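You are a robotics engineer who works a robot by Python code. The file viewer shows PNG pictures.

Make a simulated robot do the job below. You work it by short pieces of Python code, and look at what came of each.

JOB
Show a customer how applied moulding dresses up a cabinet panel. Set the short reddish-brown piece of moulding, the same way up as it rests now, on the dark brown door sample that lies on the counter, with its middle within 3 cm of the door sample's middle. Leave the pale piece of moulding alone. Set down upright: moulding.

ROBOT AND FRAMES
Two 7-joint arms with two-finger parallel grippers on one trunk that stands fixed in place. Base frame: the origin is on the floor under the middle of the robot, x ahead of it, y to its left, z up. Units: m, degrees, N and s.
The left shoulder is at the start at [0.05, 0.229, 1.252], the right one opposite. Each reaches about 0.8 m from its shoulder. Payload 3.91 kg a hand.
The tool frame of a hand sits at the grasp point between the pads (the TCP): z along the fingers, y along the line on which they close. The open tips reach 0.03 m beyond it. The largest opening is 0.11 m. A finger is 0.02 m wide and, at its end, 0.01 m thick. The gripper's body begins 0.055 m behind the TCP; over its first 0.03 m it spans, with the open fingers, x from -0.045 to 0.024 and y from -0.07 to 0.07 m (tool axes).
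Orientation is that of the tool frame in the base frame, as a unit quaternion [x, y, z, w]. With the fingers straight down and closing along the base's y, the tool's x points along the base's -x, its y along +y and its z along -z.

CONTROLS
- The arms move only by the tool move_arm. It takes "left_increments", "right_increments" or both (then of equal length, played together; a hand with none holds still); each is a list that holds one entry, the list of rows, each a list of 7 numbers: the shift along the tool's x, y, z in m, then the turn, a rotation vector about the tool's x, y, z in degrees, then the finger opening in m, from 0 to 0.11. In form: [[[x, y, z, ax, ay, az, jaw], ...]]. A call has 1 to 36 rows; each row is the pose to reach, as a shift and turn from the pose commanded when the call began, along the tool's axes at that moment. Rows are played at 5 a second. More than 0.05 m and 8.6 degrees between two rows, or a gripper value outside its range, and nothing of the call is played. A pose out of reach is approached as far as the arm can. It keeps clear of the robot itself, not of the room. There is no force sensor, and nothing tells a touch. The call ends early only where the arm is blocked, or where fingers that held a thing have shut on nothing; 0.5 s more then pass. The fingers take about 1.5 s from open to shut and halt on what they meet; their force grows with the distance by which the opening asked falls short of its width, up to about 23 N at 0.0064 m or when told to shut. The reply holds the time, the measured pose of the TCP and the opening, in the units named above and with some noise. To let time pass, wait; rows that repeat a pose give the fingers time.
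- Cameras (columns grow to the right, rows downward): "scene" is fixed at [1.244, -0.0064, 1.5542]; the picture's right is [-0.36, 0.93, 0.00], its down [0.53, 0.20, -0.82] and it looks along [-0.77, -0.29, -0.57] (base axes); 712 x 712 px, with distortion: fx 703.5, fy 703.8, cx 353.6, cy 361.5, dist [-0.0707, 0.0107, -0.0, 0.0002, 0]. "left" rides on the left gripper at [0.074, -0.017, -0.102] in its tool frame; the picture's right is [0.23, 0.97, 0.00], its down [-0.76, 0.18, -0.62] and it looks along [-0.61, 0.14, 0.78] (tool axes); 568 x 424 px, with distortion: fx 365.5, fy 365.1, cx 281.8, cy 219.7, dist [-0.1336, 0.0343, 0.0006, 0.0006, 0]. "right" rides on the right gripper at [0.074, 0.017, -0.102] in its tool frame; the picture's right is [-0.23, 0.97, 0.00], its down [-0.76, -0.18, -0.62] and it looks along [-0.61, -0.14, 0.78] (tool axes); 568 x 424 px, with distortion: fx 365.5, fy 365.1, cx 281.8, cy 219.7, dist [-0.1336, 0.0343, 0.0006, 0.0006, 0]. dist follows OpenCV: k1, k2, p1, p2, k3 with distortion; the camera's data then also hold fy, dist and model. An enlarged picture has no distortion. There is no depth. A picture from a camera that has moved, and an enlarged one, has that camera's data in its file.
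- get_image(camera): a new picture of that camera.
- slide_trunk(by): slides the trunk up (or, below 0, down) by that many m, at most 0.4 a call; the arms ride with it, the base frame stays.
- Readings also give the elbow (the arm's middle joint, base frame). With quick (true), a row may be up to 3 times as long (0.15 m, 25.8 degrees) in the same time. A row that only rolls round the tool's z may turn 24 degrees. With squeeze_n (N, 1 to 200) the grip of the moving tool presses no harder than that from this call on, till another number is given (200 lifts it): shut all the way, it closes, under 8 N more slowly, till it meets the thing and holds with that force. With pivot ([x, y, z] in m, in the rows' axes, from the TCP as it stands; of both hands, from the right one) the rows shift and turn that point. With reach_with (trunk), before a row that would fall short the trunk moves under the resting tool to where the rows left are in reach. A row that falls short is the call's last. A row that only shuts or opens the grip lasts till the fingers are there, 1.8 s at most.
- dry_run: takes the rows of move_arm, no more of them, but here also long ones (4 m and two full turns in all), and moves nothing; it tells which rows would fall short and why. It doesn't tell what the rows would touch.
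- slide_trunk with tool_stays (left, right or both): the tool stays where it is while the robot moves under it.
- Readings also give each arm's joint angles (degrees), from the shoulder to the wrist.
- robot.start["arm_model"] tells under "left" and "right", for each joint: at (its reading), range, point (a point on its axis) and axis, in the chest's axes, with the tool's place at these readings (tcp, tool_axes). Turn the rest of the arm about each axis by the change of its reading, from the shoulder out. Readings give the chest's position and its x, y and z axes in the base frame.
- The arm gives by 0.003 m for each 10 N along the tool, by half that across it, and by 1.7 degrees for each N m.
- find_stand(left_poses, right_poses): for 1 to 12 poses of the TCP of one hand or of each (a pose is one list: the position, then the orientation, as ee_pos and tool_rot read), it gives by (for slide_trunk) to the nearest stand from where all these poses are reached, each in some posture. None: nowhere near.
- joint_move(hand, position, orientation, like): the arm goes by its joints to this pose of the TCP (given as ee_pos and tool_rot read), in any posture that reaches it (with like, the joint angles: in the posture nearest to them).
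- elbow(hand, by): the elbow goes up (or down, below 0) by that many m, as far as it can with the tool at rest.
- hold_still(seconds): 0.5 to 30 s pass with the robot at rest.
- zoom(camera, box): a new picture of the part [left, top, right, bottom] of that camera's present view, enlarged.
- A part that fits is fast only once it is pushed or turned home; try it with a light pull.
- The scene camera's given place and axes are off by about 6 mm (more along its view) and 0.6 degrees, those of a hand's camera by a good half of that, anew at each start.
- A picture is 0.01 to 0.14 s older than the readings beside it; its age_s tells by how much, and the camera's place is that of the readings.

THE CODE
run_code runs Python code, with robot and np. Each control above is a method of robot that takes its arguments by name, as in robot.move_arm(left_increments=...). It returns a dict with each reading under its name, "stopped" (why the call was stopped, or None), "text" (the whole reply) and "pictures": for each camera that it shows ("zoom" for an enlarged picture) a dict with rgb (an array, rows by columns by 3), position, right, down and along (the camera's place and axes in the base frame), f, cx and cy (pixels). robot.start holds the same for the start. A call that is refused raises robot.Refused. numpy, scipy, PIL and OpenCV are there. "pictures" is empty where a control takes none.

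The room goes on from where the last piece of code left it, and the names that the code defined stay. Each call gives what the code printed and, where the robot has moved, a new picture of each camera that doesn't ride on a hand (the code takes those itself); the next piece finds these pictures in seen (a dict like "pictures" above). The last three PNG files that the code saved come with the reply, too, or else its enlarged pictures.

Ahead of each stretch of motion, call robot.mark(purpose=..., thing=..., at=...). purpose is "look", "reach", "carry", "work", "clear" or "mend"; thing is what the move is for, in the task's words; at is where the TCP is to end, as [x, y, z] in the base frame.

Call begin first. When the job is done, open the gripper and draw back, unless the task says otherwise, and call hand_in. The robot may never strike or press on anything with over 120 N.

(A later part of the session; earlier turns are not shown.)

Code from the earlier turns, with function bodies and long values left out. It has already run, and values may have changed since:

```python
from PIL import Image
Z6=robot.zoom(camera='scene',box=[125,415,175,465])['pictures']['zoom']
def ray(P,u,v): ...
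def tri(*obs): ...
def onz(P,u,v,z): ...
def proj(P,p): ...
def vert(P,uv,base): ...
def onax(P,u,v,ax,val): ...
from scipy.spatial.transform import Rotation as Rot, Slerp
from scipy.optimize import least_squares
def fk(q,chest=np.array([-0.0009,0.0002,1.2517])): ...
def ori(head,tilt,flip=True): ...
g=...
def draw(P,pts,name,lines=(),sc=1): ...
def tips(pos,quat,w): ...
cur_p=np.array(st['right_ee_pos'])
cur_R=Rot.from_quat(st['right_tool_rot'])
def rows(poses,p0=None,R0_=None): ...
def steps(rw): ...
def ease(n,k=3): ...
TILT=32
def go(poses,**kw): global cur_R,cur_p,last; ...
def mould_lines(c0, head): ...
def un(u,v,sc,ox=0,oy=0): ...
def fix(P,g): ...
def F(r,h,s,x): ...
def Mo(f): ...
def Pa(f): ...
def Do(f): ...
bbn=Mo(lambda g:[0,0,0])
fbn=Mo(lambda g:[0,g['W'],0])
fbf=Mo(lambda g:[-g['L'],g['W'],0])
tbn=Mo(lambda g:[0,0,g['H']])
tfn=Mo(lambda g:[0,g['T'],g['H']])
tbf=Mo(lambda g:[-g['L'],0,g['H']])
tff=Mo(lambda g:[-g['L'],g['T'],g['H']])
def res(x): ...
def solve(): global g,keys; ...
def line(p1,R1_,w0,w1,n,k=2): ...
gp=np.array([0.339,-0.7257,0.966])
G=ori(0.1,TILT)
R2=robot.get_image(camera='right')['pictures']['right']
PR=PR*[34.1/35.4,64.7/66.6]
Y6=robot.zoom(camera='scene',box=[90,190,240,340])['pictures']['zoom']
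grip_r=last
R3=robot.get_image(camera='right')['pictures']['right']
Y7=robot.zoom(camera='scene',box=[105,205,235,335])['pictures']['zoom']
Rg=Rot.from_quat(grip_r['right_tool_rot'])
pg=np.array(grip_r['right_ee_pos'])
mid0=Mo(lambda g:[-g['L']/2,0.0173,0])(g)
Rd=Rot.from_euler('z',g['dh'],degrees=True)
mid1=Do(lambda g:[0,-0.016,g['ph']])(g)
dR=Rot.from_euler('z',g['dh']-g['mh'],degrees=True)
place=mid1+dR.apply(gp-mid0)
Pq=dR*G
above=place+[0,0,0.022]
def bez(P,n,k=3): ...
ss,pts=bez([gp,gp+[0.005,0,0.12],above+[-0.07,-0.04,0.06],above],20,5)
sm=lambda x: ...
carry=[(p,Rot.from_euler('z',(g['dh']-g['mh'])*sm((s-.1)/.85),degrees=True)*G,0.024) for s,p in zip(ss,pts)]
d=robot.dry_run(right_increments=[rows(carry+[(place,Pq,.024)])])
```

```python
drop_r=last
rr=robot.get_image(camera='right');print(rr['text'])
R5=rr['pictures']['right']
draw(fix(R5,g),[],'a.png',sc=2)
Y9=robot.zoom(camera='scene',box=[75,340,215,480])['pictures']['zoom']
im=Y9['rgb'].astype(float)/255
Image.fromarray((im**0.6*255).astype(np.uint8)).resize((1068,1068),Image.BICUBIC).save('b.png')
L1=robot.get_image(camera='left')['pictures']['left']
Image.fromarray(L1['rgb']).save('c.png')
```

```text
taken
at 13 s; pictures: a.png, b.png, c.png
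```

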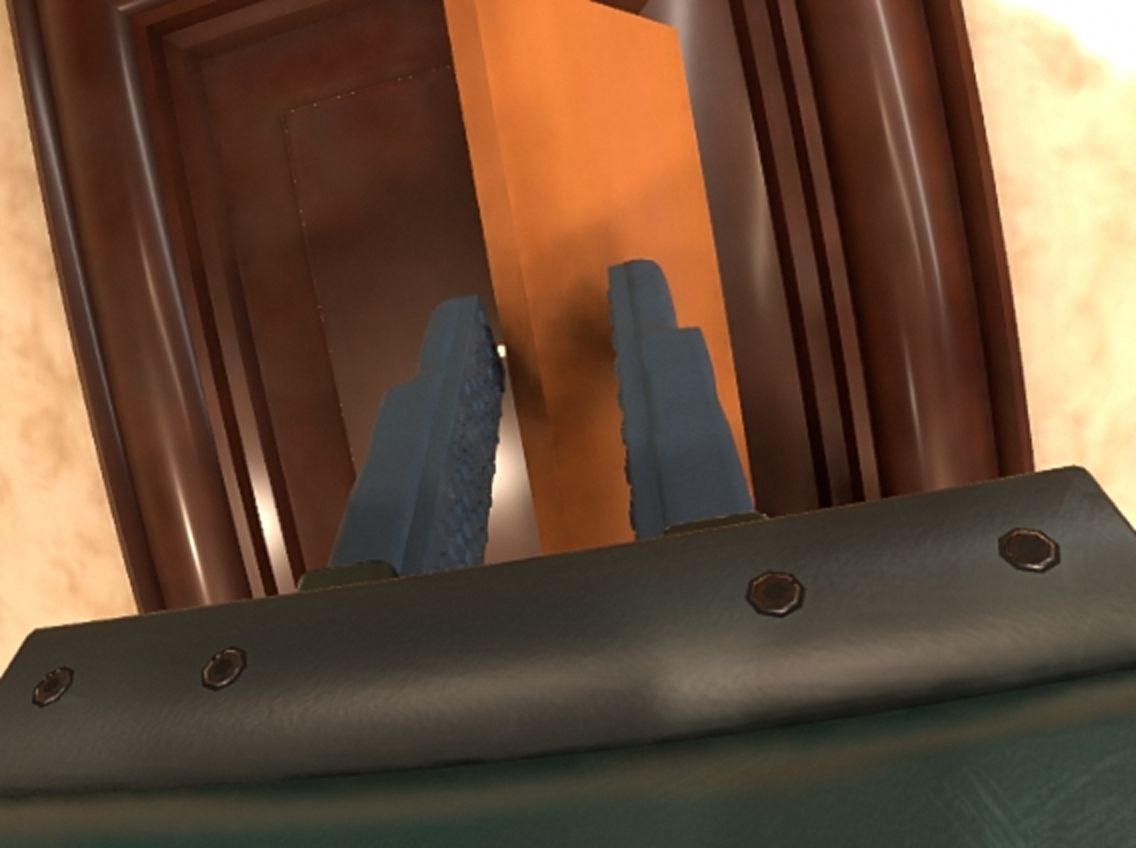

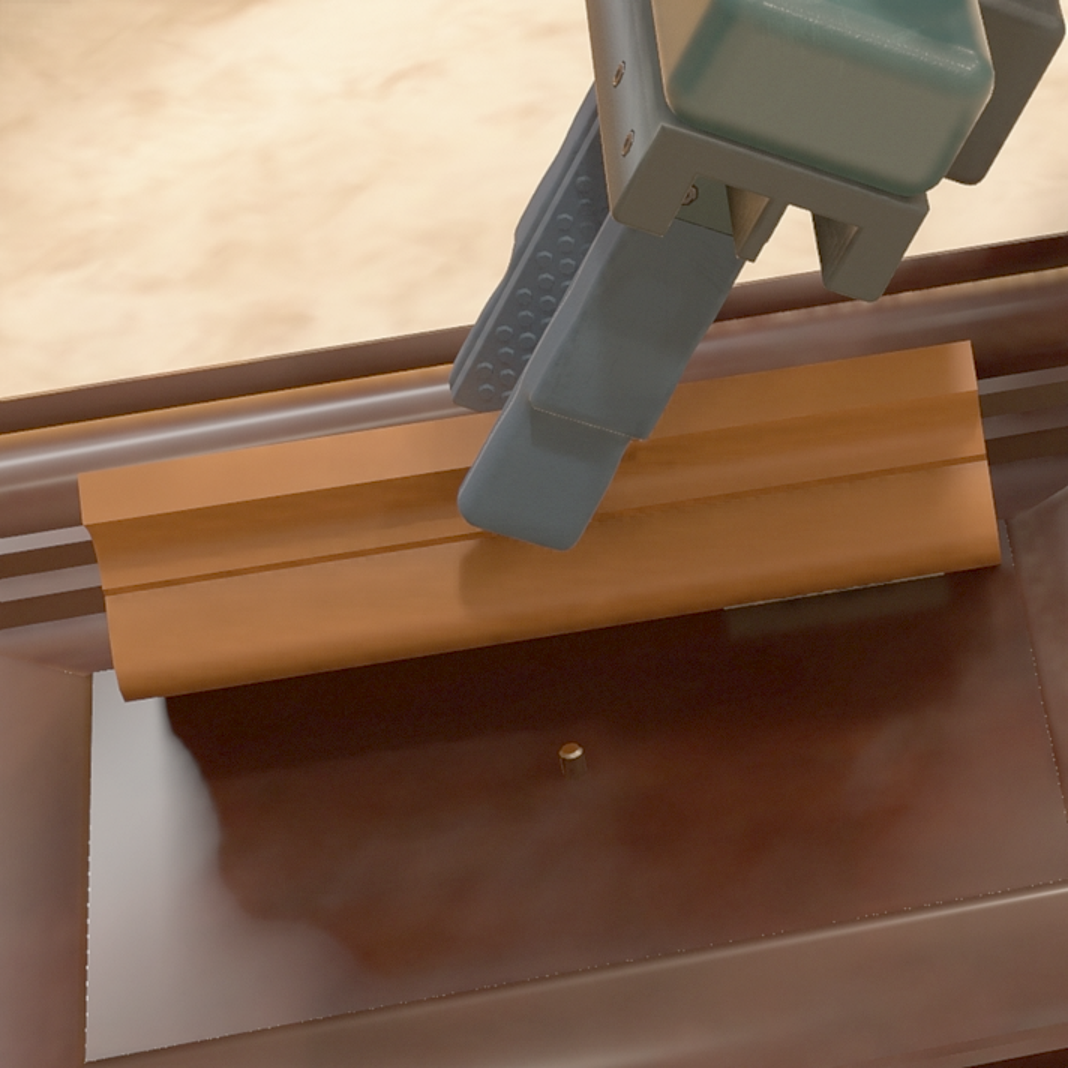

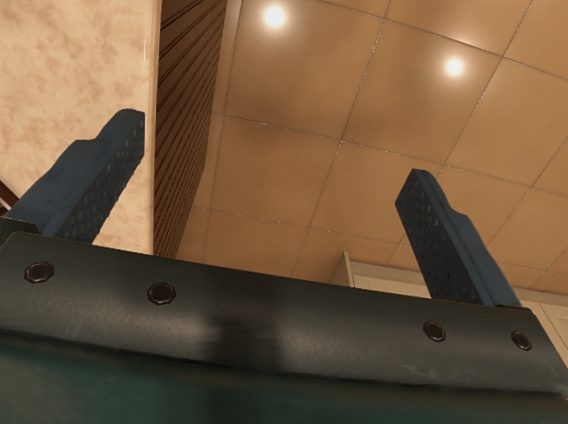

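```python
Y10=robot.zoom(camera='right',box=[180,0,400,165])['pictures']['zoom']
Y11=robot.zoom(camera='right',box=[200,130,340,235])['pictures']['zoom']
L_,H_,W_,T_=g['L'],g['H'],g['W'],g['T']
D0=Do(lambda g:[0,0,g['ph']])(g)
def mp(x,p): return D0+Rd.apply(x[:3]+Rot.from_euler('xyz',x[3:],degrees=True).apply(p))
def fitm(pts,lns,x0):
    def rs(x):
        o=[]
        for P,uv,p in pts:
            oo,d=ray(fix(P,g),*uv);o+=list(np.cross(mp(x,p)-oo,d)*1000)
        for P,uv,(y,z) in lns:
            oo,d=ray(fix(P,g),*uv);a=mp(x,[0,y,z]);b=mp(x,[-1,y,z]);n=np.cross(d,b-a);o.append((a-oo)@n/np.linalg.norm(n)*1000)
        return o
    s=least_squares(rs,x0,x_scale=[.001]*3+[1]*3);print(s.x,s.fun.round(1));return s.x
xm=fitm([(Y9,un(78,473,1.5),[0,0,H_]),(Y9,un(84,525,1.5),[0,T_,H_]),(Y9,un(970,341,1.5),[-L_,0,H_]),(Y9,un(977,391,1.5),[-L_,T_,H_]),(R5,un(677,29,2),[0,0,0])],
 [(R5,un(444,0,2),(T_,H_)),(R5,un(542,553,2),(T_,H_)),(R5,un(476,0,2),(0,H_)),(R5,un(748,480,2),(0,0))],[.075,-.04,.01,-30,0,0])
toD=lambda p:Rd.inv().apply(np.array(p)-D0)*1000
for n,p in dict(bb=[0,0,0],fb=[0,W_,0],tb=[0,0,H_],tf=[0,T_,H_],nose=[0,.0347,.041],com=[0,.0125,.030]).items():
    print(n,toD(mp(xm,p)).round(1),toD(mp(xm,np.array(p)+[-L_,0,0])).round(1))
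for t in tips(last['right_ee_pos'],last['right_tool_rot'],last['right_width']): print('tip',toD(t).round(1))
print('tcp',toD(last['right_ee_pos']))
ML0=mould_lines(np.zeros(3),0)
draw(fix(Y10,g),[],'a.png',[(mp(xm,a),mp(xm,b)) for a,b in ML0],sc=2)
draw(fix(Y9,g),[],'b.png',[(mp(xm,a),mp(xm,b)) for a,b in ML0],sc=1.5)
draw(fix(Y11,g),[],'c.png',sc=2)
```

```text
[  0.0707  -0.0611   0.0173 -38.7243  -0.1954  -1.2011] [ 0.1 -0.1 -0.   0.3 -0.2 -0.1 -0.   0.3 -0.2  0.1  0.1 -0.2 -0.8 -0.3
 -0.   0.2 -0.   0.2 -0.5]
bb [ 70.7 -61.1  17.3] [-79.  -58.   16.8]
fb [ 71.2 -41.    1.2] [-78.5 -37.9   0.7]
tb [ 71.4 -20.7  67.8] [-78.3 -17.5  67.3]
tf [ 71.6 -13.7  62.2] [-78.2 -10.5  61.7]
nose [71.8 -8.4 27.6] [-77.9  -5.3  27.1]
com [ 71.3 -32.6  32.9] [-78.5 -29.5  32.4]
tip [-5.8 -9.  49.6]
tip [-5.8  1.  49.6]
tip [11.2 -9.  60.2]
tip [11.2  1.  60.2]
tip [ -5.8 -33.7  49.7]
tip [ -5.8 -43.7  49.7]
tip [ 11.1 -33.7  60.3]
tip [ 11.1 -43.7  60.3]
tcp [-13.2381 -21.3149  80.3706]
at 13 s; pictures: a.png, b.png, c.png
```

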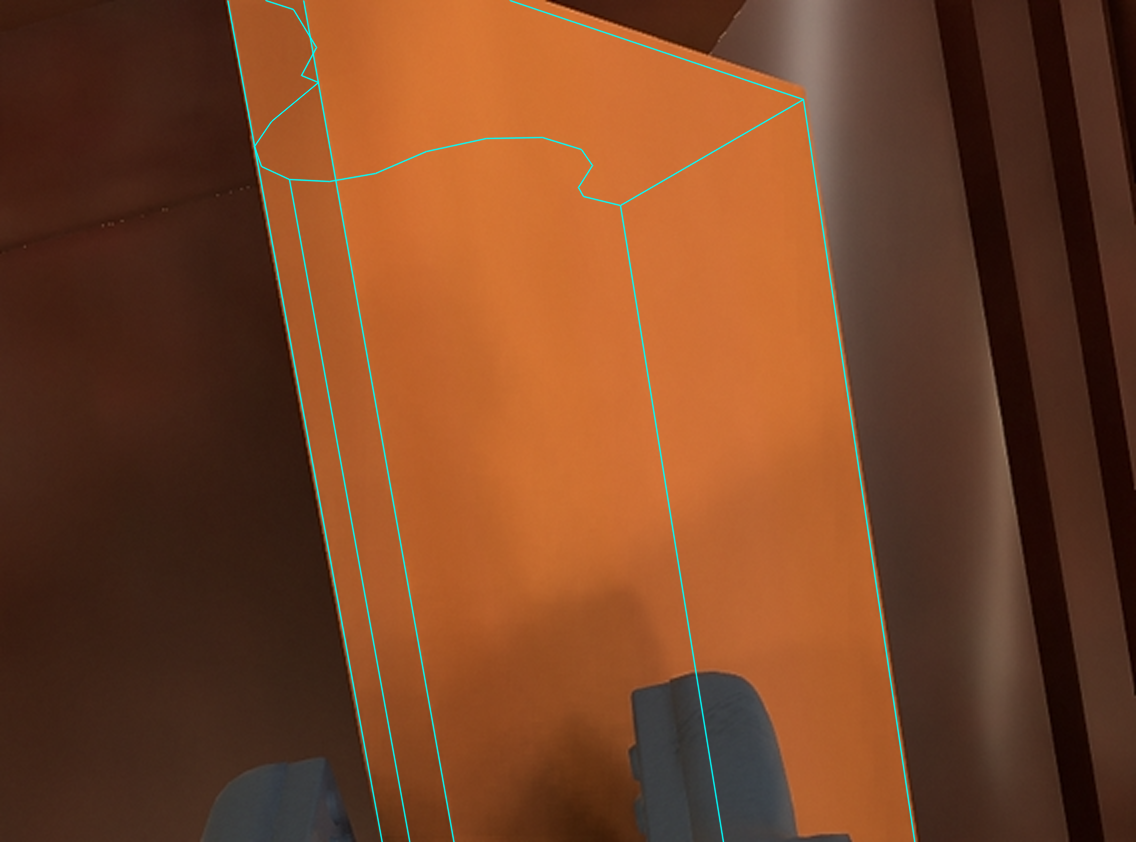

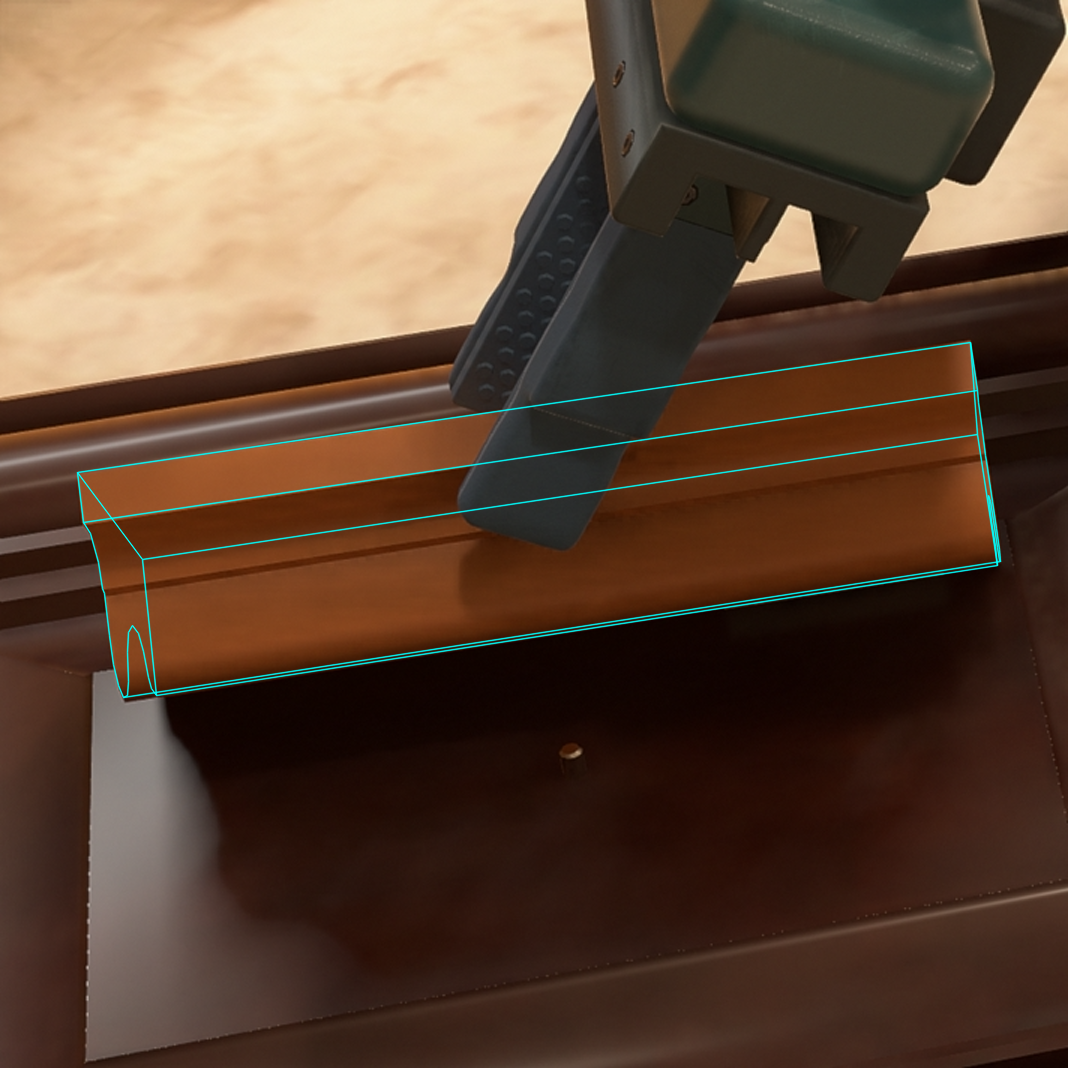

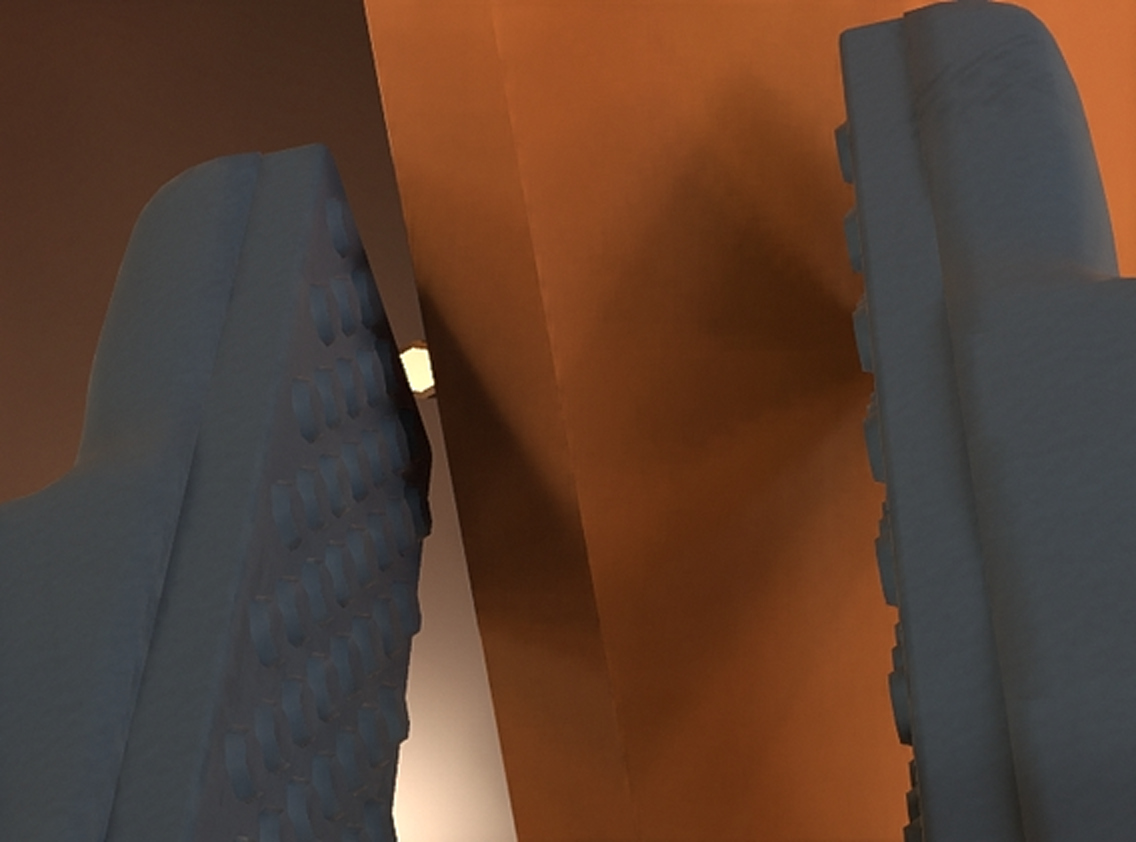

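```python
fromD=lambda p:D0+Rd.apply(np.array(p,float)/1000)
t0=toD(cur_p)
r_=np.hypot(30.5,49.6);a0=np.arctan2(30.5,49.6);a1=np.arcsin((30.5-22.7)/r_)
arc=[]
for s in ease(9,2):
    a=a0+(a1-a0)*s
    arc.append((fromD(t0+[0,r_*(np.sin(a)-np.sin(a0)),r_*(np.cos(a)-np.cos(a0))]),cur_R,0.0245))
print([toD(p[0]).round(1) for p in arc])
robot.mark(purpose='mend',thing='reddish-brown piece of moulding',at=[float(x) for x in arc[-1][0]])
r=go(arc)
def look():
    global RH,YS
    RH=robot.get_image(camera='right')['pictures']['right']
    draw(fix(RH,g),[],'a.png',sc=2)
    YS=robot.zoom(camera='scene',box=[75,340,215,480])['pictures']['zoom']
    im=YS['rgb'].astype(float)/255
    Image.fromarray((im**0.6*255).astype(np.uint8)).resize((1068,1068),Image.BICUBIC).save('b.png')
look()
```

```text
[array([-13.2, -22.3,  81. ]), array([-13.2, -24.3,  82.1]), array([-13.2, -27.4,  83.6]), array([-13.2, -30.6,  85. ]), array([-13.2, -33.9,  86.2]), array([-13.2, -37.2,  87.1]), array([-13.2, -40.6,  87.9]), array([-13.2, -42.9,  88.3]), array([-13.2, -44. ,  88.5])]
clock: 15.2
left_ee_pos: [0.4166, -0.0055, 1.1786]
left_tool_rot: [0.0, 1.0, 0.0, -0.001]
left_width: 0.1101
left_joint angles: [107.1, 14.0, -89.5, 92.6, 106.9, -93.8, 79.3]
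left_elbow: [0.3437, 0.2866, 1.3435]
right_ee_pos: [0.631, -0.5321, 1.015]
right_tool_rot: [0.864, -0.421, 0.248, 0.121]
right_width: 0.0236
right_joint angles: [66.3, 43.7, -53.5, 49.3, -141.2, 73.4, 54.5]
right_elbow: [0.2699, -0.433, 1.1656]
right joints allow a turn about the tool's z of: [120.0, -230.0]
trunk travel left (down, up): [-0.472, 0.031]
chest position: [-0.001, 0.0002, 1.252]
chest axes: [[1.0, 0.0, 0.0001], [0.0, 1.0, 0.0], [-0.0001, 0.0, 1.0]]
err [-0.0013 -0.0011 -0.0001] [ 0.0706 -0.0344  0.1274]
at 15 s; pictures: scene, a.png, b.png
```

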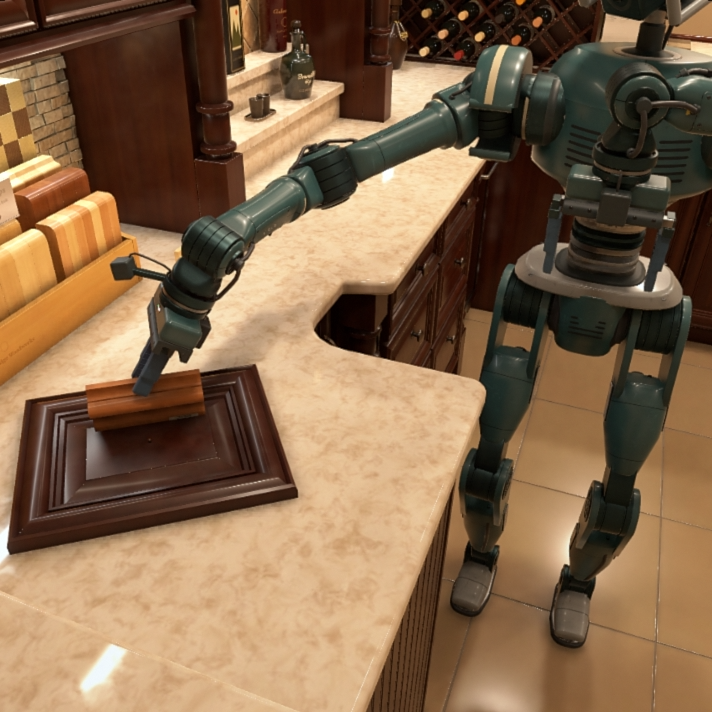

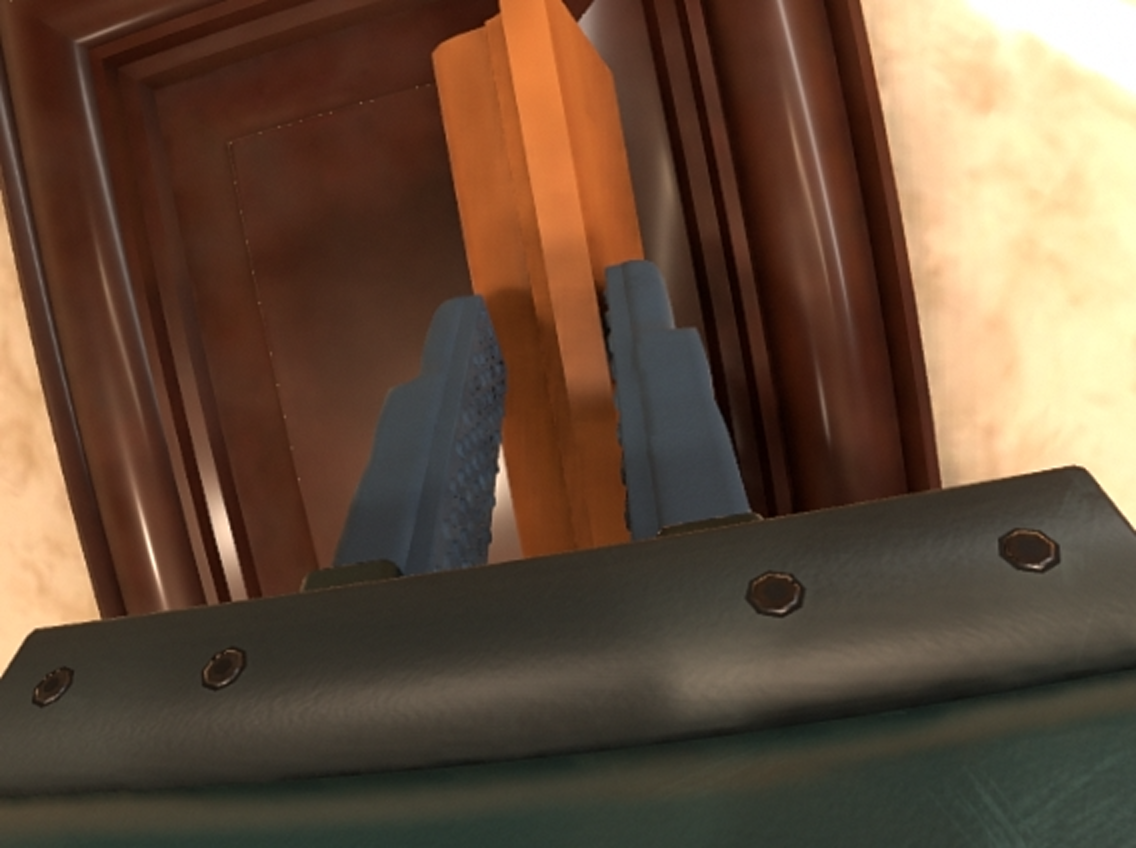

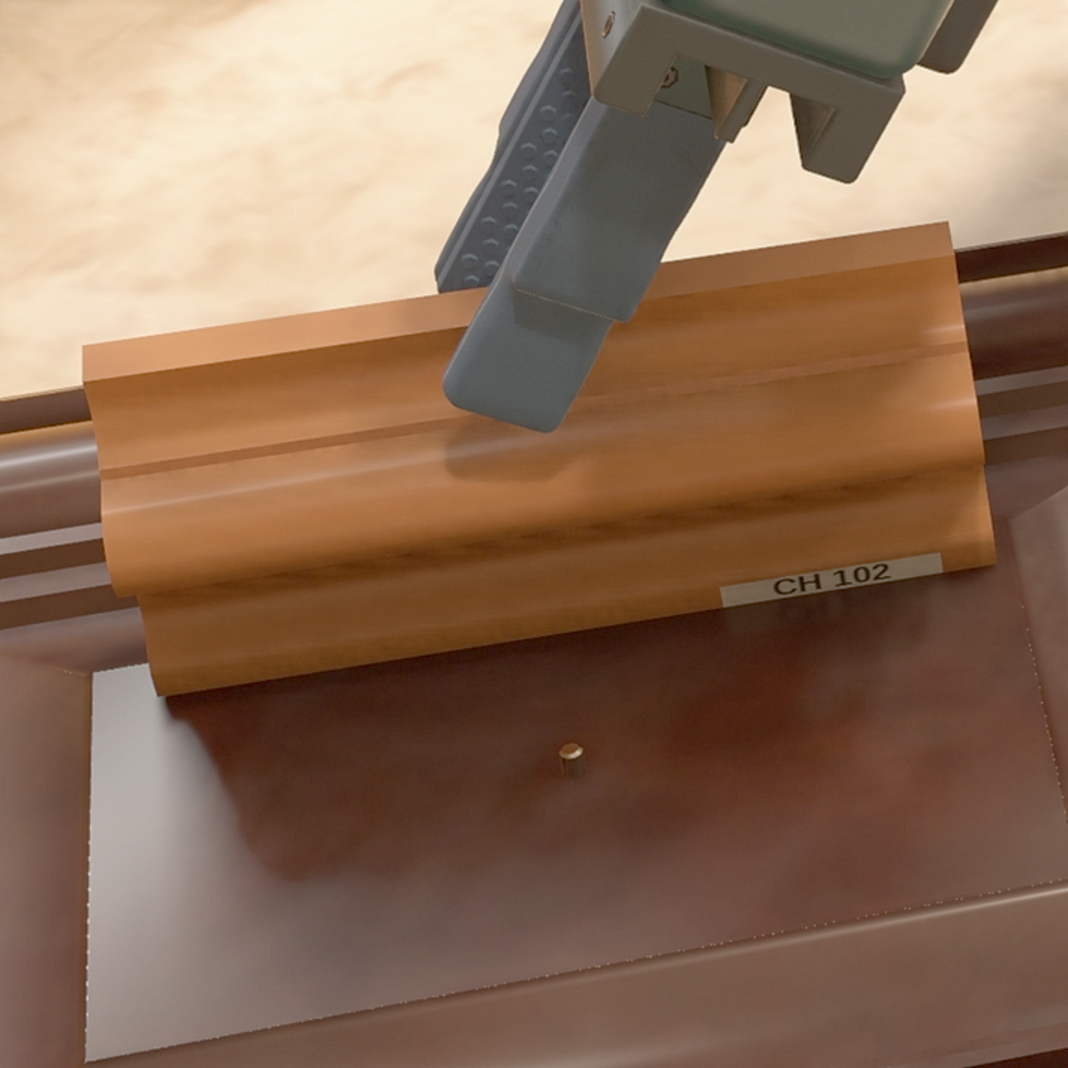

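```python
def report(xm):
    for n,p in dict(bb=[0,0,0],fb=[0,W_,0],tb=[0,0,H_],tf=[0,T_,H_],nose=[0,.0347,.041],com=[0,.0125,.030],mid=[0,.0173,H_/2]).items():
        print(n,toD(mp(xm,p)).round(1),toD(mp(xm,np.array(p)+[-L_,0,0])).round(1))
    for t in tips(last['right_ee_pos'],last['right_tool_rot'],last['right_width'])[::4]: print('tip',toD(t).round(1))
    print('tcp',toD(last['right_ee_pos']))
xm=fitm([(YS,un(82,346,1.5),[0,0,H_]),(YS,un(83,381,1.5),[0,T_,H_]),(YS,un(947,221,1.5),[-L_,0,H_]),(YS,un(954,253,1.5),[-L_,T_,H_]),(YS,un(159,696,1.5),[0,W_,0]),(YS,un(995,565,1.5),[-L_,W_,0]),(RH,un(611,70,2),[0,0,0])],
 [(RH,un(498,0,2),(T_,H_)),(RH,un(543,0,2),(0,H_)),(RH,un(583,550,2),(T_,H_)),(RH,un(643,258,2),(0,0))],[.075,-.06,.01,-10,0,0])
report(xm)
# lowest corner of the box under the gripper body, in tool axes
Rt=Rot.from_quat(last['right_tool_rot']);pt=np.array(last['right_ee_pos'])
o,d=ray(fix(YS,g),*un(953,74,1.5));o=Rt.inv().apply(o-pt);d=Rt.inv().apply(d)
for yy in(-0.015,-0.017,-0.02):
    q=o+d*(yy-o[1])/d[1];print(q,Rt.apply(q)[2])
```

```text
[ 0.0705 -0.0667  0.0064 -9.9326  0.1611 -1.6958] [ 0.4 -0.2 -0.2  0.4  0.  -0.4 -0.1  0.2 -0.1 -0.1  0.7 -0.4  0.7 -0.3
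 -0.4  0.2 -0.3  0.1 -1.6 -1.1 -0.   0.5  0.4 -0.9  0.3]
bb [ 70.5 -66.7   6.4] [-79.2 -62.3   6.8]
fb [ 71.3 -41.4   1.9] [-78.4 -36.9   2.3]
tb [ 71.  -55.6  70.1] [-78.7 -51.1  70.5]
tf [ 71.3 -46.7  68.5] [-78.4 -42.3  68.9]
nose [ 71.8 -25.5  40.8] [-77.9 -21.1  41.2]
com [ 71.1 -49.2  33.8] [-78.6 -44.8  34.2]
mid [ 71.3 -44.1  35.2] [-78.4 -39.7  35.7]
tip [ -5.7 -33.9  57.6]
tip [ -5.7 -57.5  57.6]
tcp [-13.1537 -45.7411  88.3706]
[-0.0445 -0.015  -0.0594] 0.02675293073286919
[-0.0437 -0.017  -0.0605] 0.028044833100096655
[-0.0426 -0.02   -0.062 ] 0.029982686650937958
at 15 s; pictures: none, as the robot has not moved
```

```python
t1=toD(cur_p)
regrip=fromD([-8.5,t1[1],48.5])
robot.mark(purpose='mend',thing='reddish-brown piece of moulding',at=[float(x) for x in regrip])
r=go([(fromD(t1+[0,0,-dz]),cur_R,w) for dz,w in [(0.5,0.029),(1.5,0.0335),(3,0.038),(5,0.0425)]])
look()
```

```text
clock: 16.5
left_ee_pos: [0.4166, -0.0055, 1.1786]
left_tool_rot: [0.0, 1.0, 0.0, -0.001]
left_width: 0.1101
left_joint angles: [107.1, 14.0, -89.5, 92.6, 106.9, -93.8, 79.3]
left_elbow: [0.3437, 0.2866, 1.3435]
right_ee_pos: [0.6323, -0.5315, 1.0093]
right_tool_rot: [0.864, -0.422, 0.248, 0.122]
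right_width: 0.0429
right_joint angles: [65.9, 43.3, -53.6, 48.6, -141.3, 72.8, 54.6]
right_elbow: [0.2714, -0.4319, 1.169]
right joints allow a turn about the tool's z of: [120.0, -230.0]
trunk travel left (down, up): [-0.472, 0.031]
chest position: [-0.0009, 0.0002, 1.252]
chest axes: [[1.0, 0.0, 0.0], [0.0, 1.0, 0.0], [0.0, 0.0, 1.0]]
err [-0.     -0.0005 -0.0008] [0. 0. 0.]
at 17 s; pictures: scene, a.png, b.png
```

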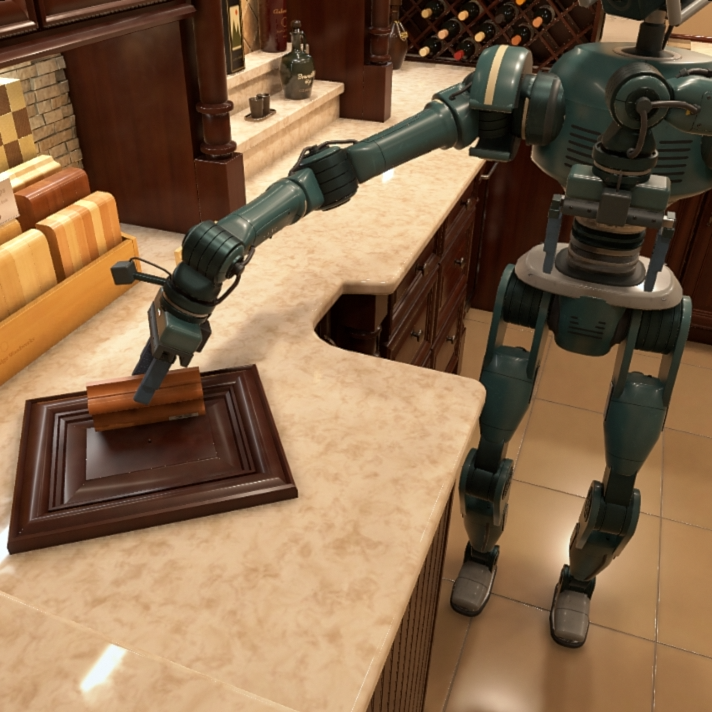

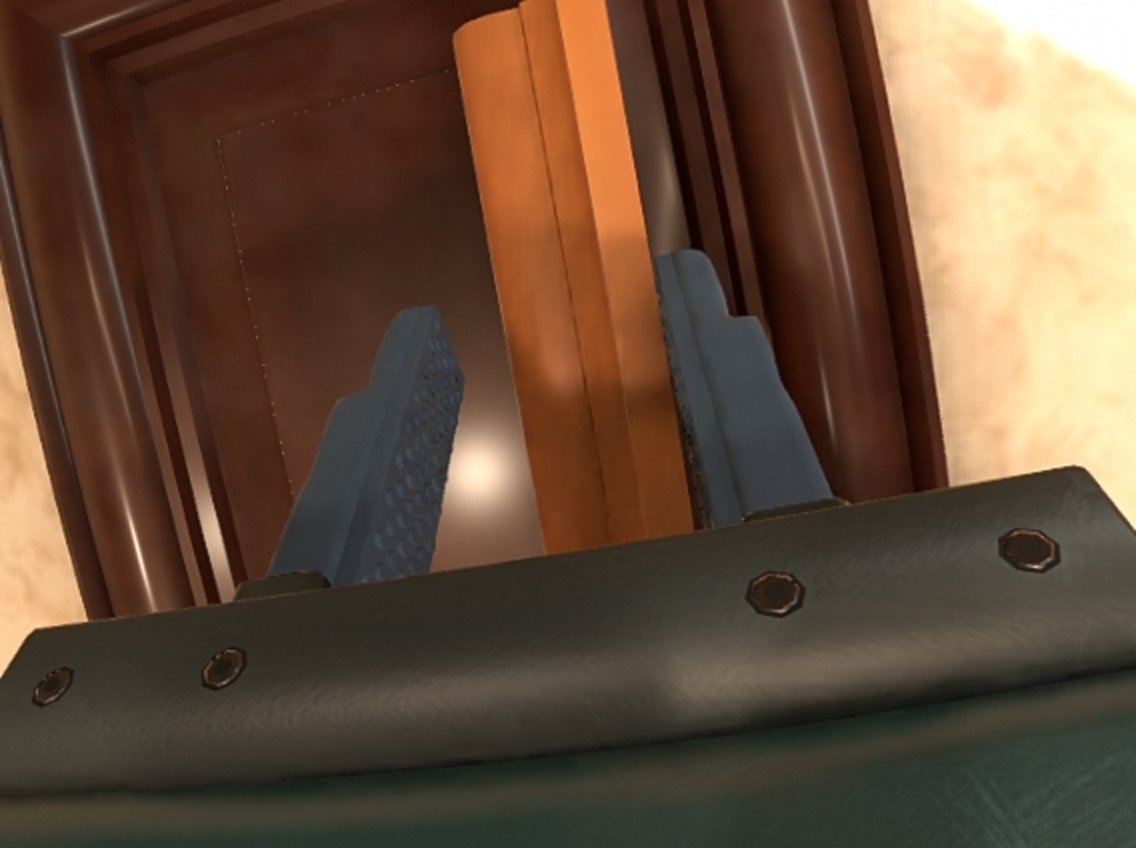

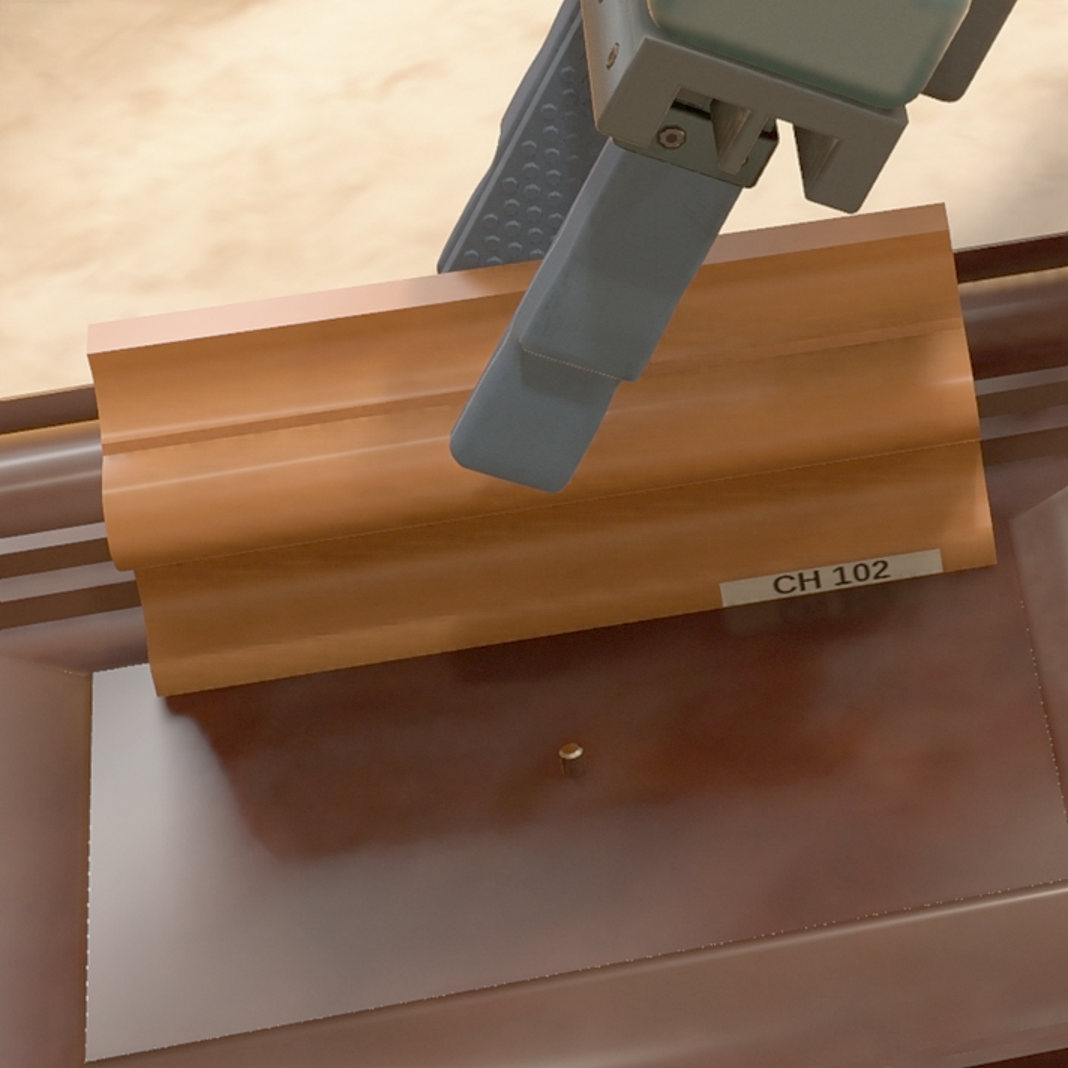

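```python
xm=fitm([(YS,un(88,325,1.5),[0,0,H_]),(YS,un(88,354,1.5),[0,T_,H_]),(YS,un(944,203,1.5),[-L_,0,H_]),(YS,un(948,229,1.5),[-L_,T_,H_]),(YS,un(159,696,1.5),[0,W_,0]),(YS,un(995,565,1.5),[-L_,W_,0])],
 [(RH,un(556,0,2),(T_,H_)),(RH,un(605,0,2),(0,H_)),(RH,un(695,528,2),(0,H_)),(RH,un(544,553,2),(.0347,.041))],[.075,-.06,.0,0,0,0])
report(xm)
regrip=fromD([-8.5,-46,49])
robot.mark(purpose='mend',thing='reddish-brown piece of moulding',at=[float(x) for x in regrip])
ps=line(regrip,cur_R,0.0425,0.0425,6)
r=go(ps+[(regrip,ps[-1][1],0.0)])
look()
```

```text
[ 0.0706 -0.0661  0.0017  0.2584 -0.0622 -0.9979] [-0.1  0.   0.   0.1  0.1 -0.2 -0.  -0.   0.1 -0.2  0.1  0.2  0.2  0.2
 -0.3  0.  -0.3  0.2 -0.1 -0.  -0.   0.1]
bb [ 70.6 -66.1   1.7] [-79.2 -63.4   1.5]
fb [ 71.  -40.3   1.8] [-78.7 -37.7   1.7]
tb [ 70.5 -66.3  66.4] [-79.2 -63.7  66.2]
tf [ 70.7 -57.4  66.4] [-79.1 -54.8  66.3]
nose [ 71.1 -31.5  42.9] [-78.6 -28.9  42.7]
com [ 70.8 -53.7  31.8] [-79.  -51.1  31.6]
mid [ 70.8 -48.9  34.1] [-78.9 -46.3  34. ]
tip [ -5.3 -23.   51.9]
tip [ -5.4 -65.9  52. ]
tcp [-12.8265 -44.3473  82.6706]
clock: 18.5
left_ee_pos: [0.4166, -0.0055, 1.1786]
left_tool_rot: [0.0, 1.0, 0.0, -0.001]
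left_width: 0.1101
left_joint angles: [107.1, 14.0, -89.5, 92.6, 106.9, -93.8, 79.3]
left_elbow: [0.3437, 0.2866, 1.3435]
right_ee_pos: [0.6345, -0.537, 0.9743]
right_tool_rot: [0.864, -0.422, 0.247, 0.122]
right_width: 0.0346
right_joint angles: [64.0, 41.1, -54.2, 43.4, -141.7, 67.6, 54.4]
right_elbow: [0.2786, -0.4192, 1.1557]
right joints allow a turn about the tool's z of: [120.0, -230.0]
trunk travel left (down, up): [-0.472, 0.031]
chest position: [-0.0009, 0.0002, 1.252]
chest axes: [[1.0, 0.0, 0.0], [0.0, 1.0, 0.0], [0.0, 0.0, 1.0]]
err [ 0.0008 -0.0011 -0.0013] [ 0.0483  0.0989 -0.014 ]
at 19 s; pictures: scene, a.png, b.png
```

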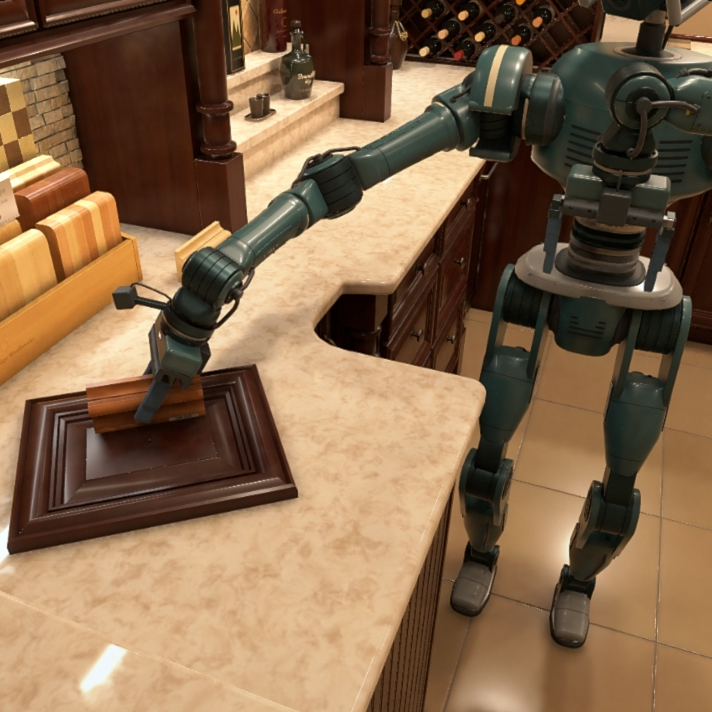

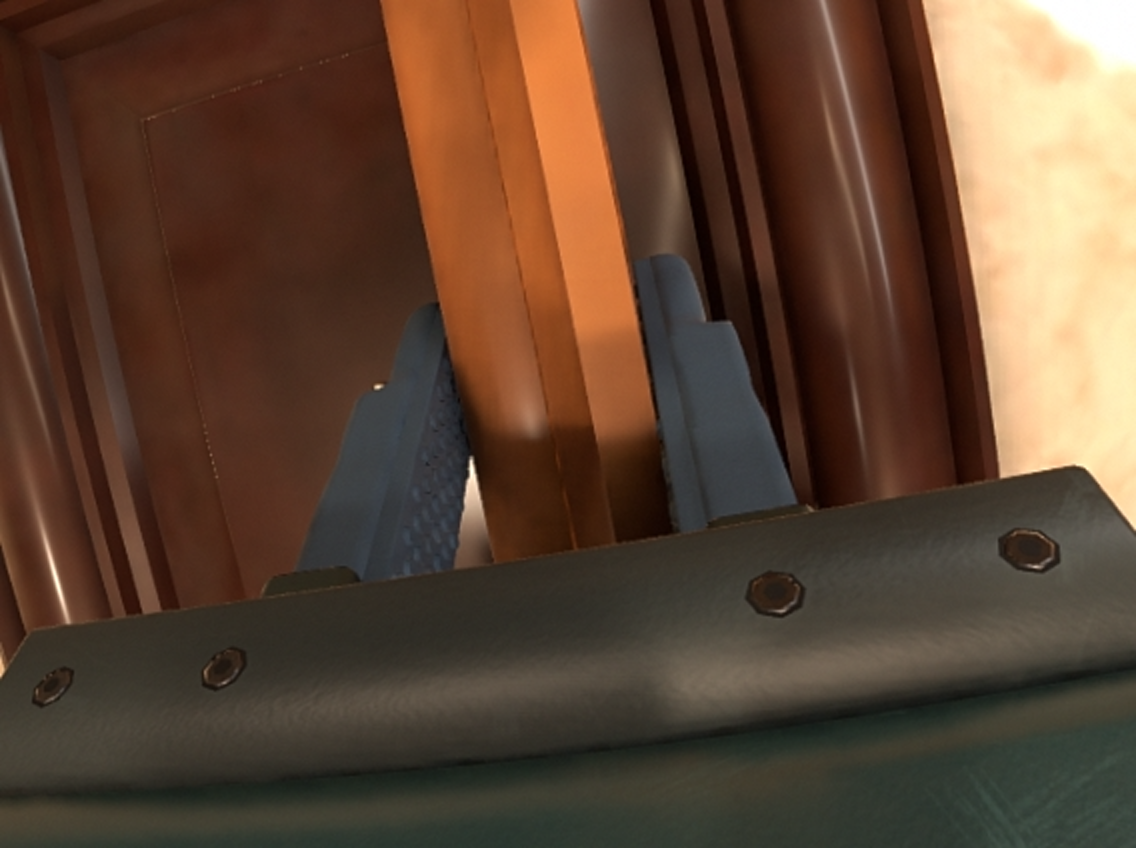

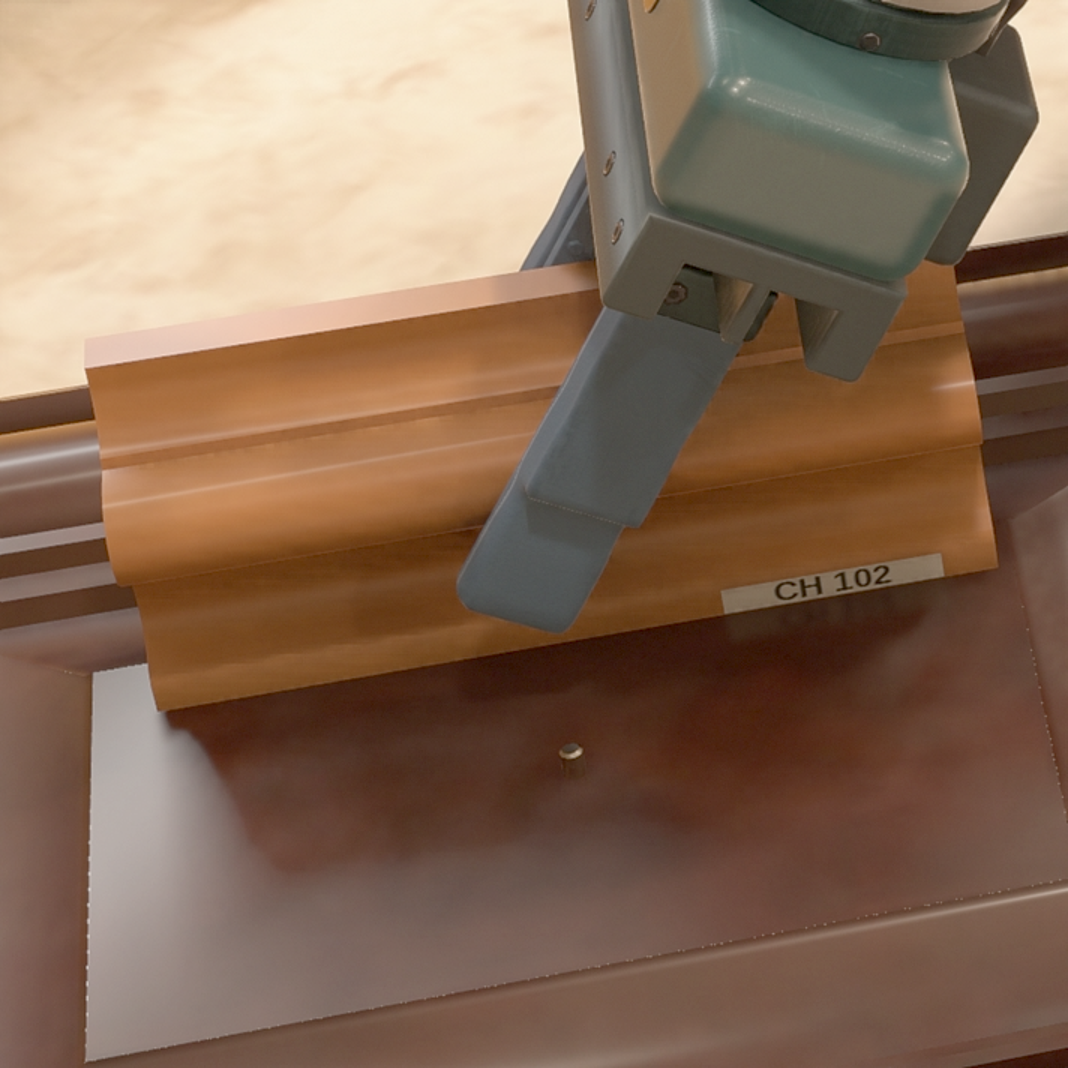

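```python
Q=fix(YS,g)
e0=toD(onz(Q,*un(158,711,1.5),D0[2]));e1=toD(onz(Q,*un(997,568,1.5),D0[2]));pin=toD(onz(fix(Z6,g),355,389,D0[2]))
print(e0,e1,pin,toD(onz(Q,*un(571,749,1.5),D0[2]+g['pinh'])))
em=(e0+e1)/2
dx=-em[0];dy=(pin[1]-8)-em[1];print(dx,dy)
t2=toD(cur_p);t3=t2+[dx,dy,-0.5]
ss,pts=bez([fromD(t2),fromD(t2+[0,2,7]),fromD(t3+[0,-2,7]),fromD(t3)],8,2)
robot.mark(purpose='carry',thing='reddish-brown piece of moulding',at=[float(x) for x in pts[-1]])
r=go([(p,cur_R,0.0) for p in pts])
print(toD(last['right_ee_pos']))
look()
```

```text
[ 71.1544 -38.432    0.    ] [-78.7267 -38.3735   0.    ] [ 0.3407 -0.0893  0.    ] [ 0.0874 -0.042   6.0716]
3.786155715139593 30.313464668931857
clock: 20.5
left_ee_pos: [0.4166, -0.0054, 1.1786]
left_tool_rot: [0.0, 1.0, 0.0, -0.001]
left_width: 0.1101
left_joint angles: [107.1, 14.0, -89.5, 92.6, 106.9, -93.8, 79.3]
left_elbow: [0.3437, 0.2866, 1.3435]
right_ee_pos: [0.6606, -0.5206, 0.9742]
right_tool_rot: [0.864, -0.422, 0.248, 0.122]
right_width: 0.0346
right_joint angles: [69.2, 33.0, -55.2, 29.6, -142.8, 63.9, 51.0]
right_elbow: [0.3067, -0.3843, 1.1687]
right joints allow a turn about the tool's z of: [120.0, -230.0]
trunk travel left (down, up): [-0.472, 0.031]
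chest position: [-0.0009, 0.0002, 1.252]
chest axes: [[1.0, 0.0, 0.0], [0.0, 1.0, 0.0], [0.0, 0.0, 1.0]]
err [ 0.0007 -0.0003 -0.0009] [0. 0. 0.]
[ -3.9999 -15.3336  47.5706]
at 21 s; pictures: scene, a.png, b.png
```

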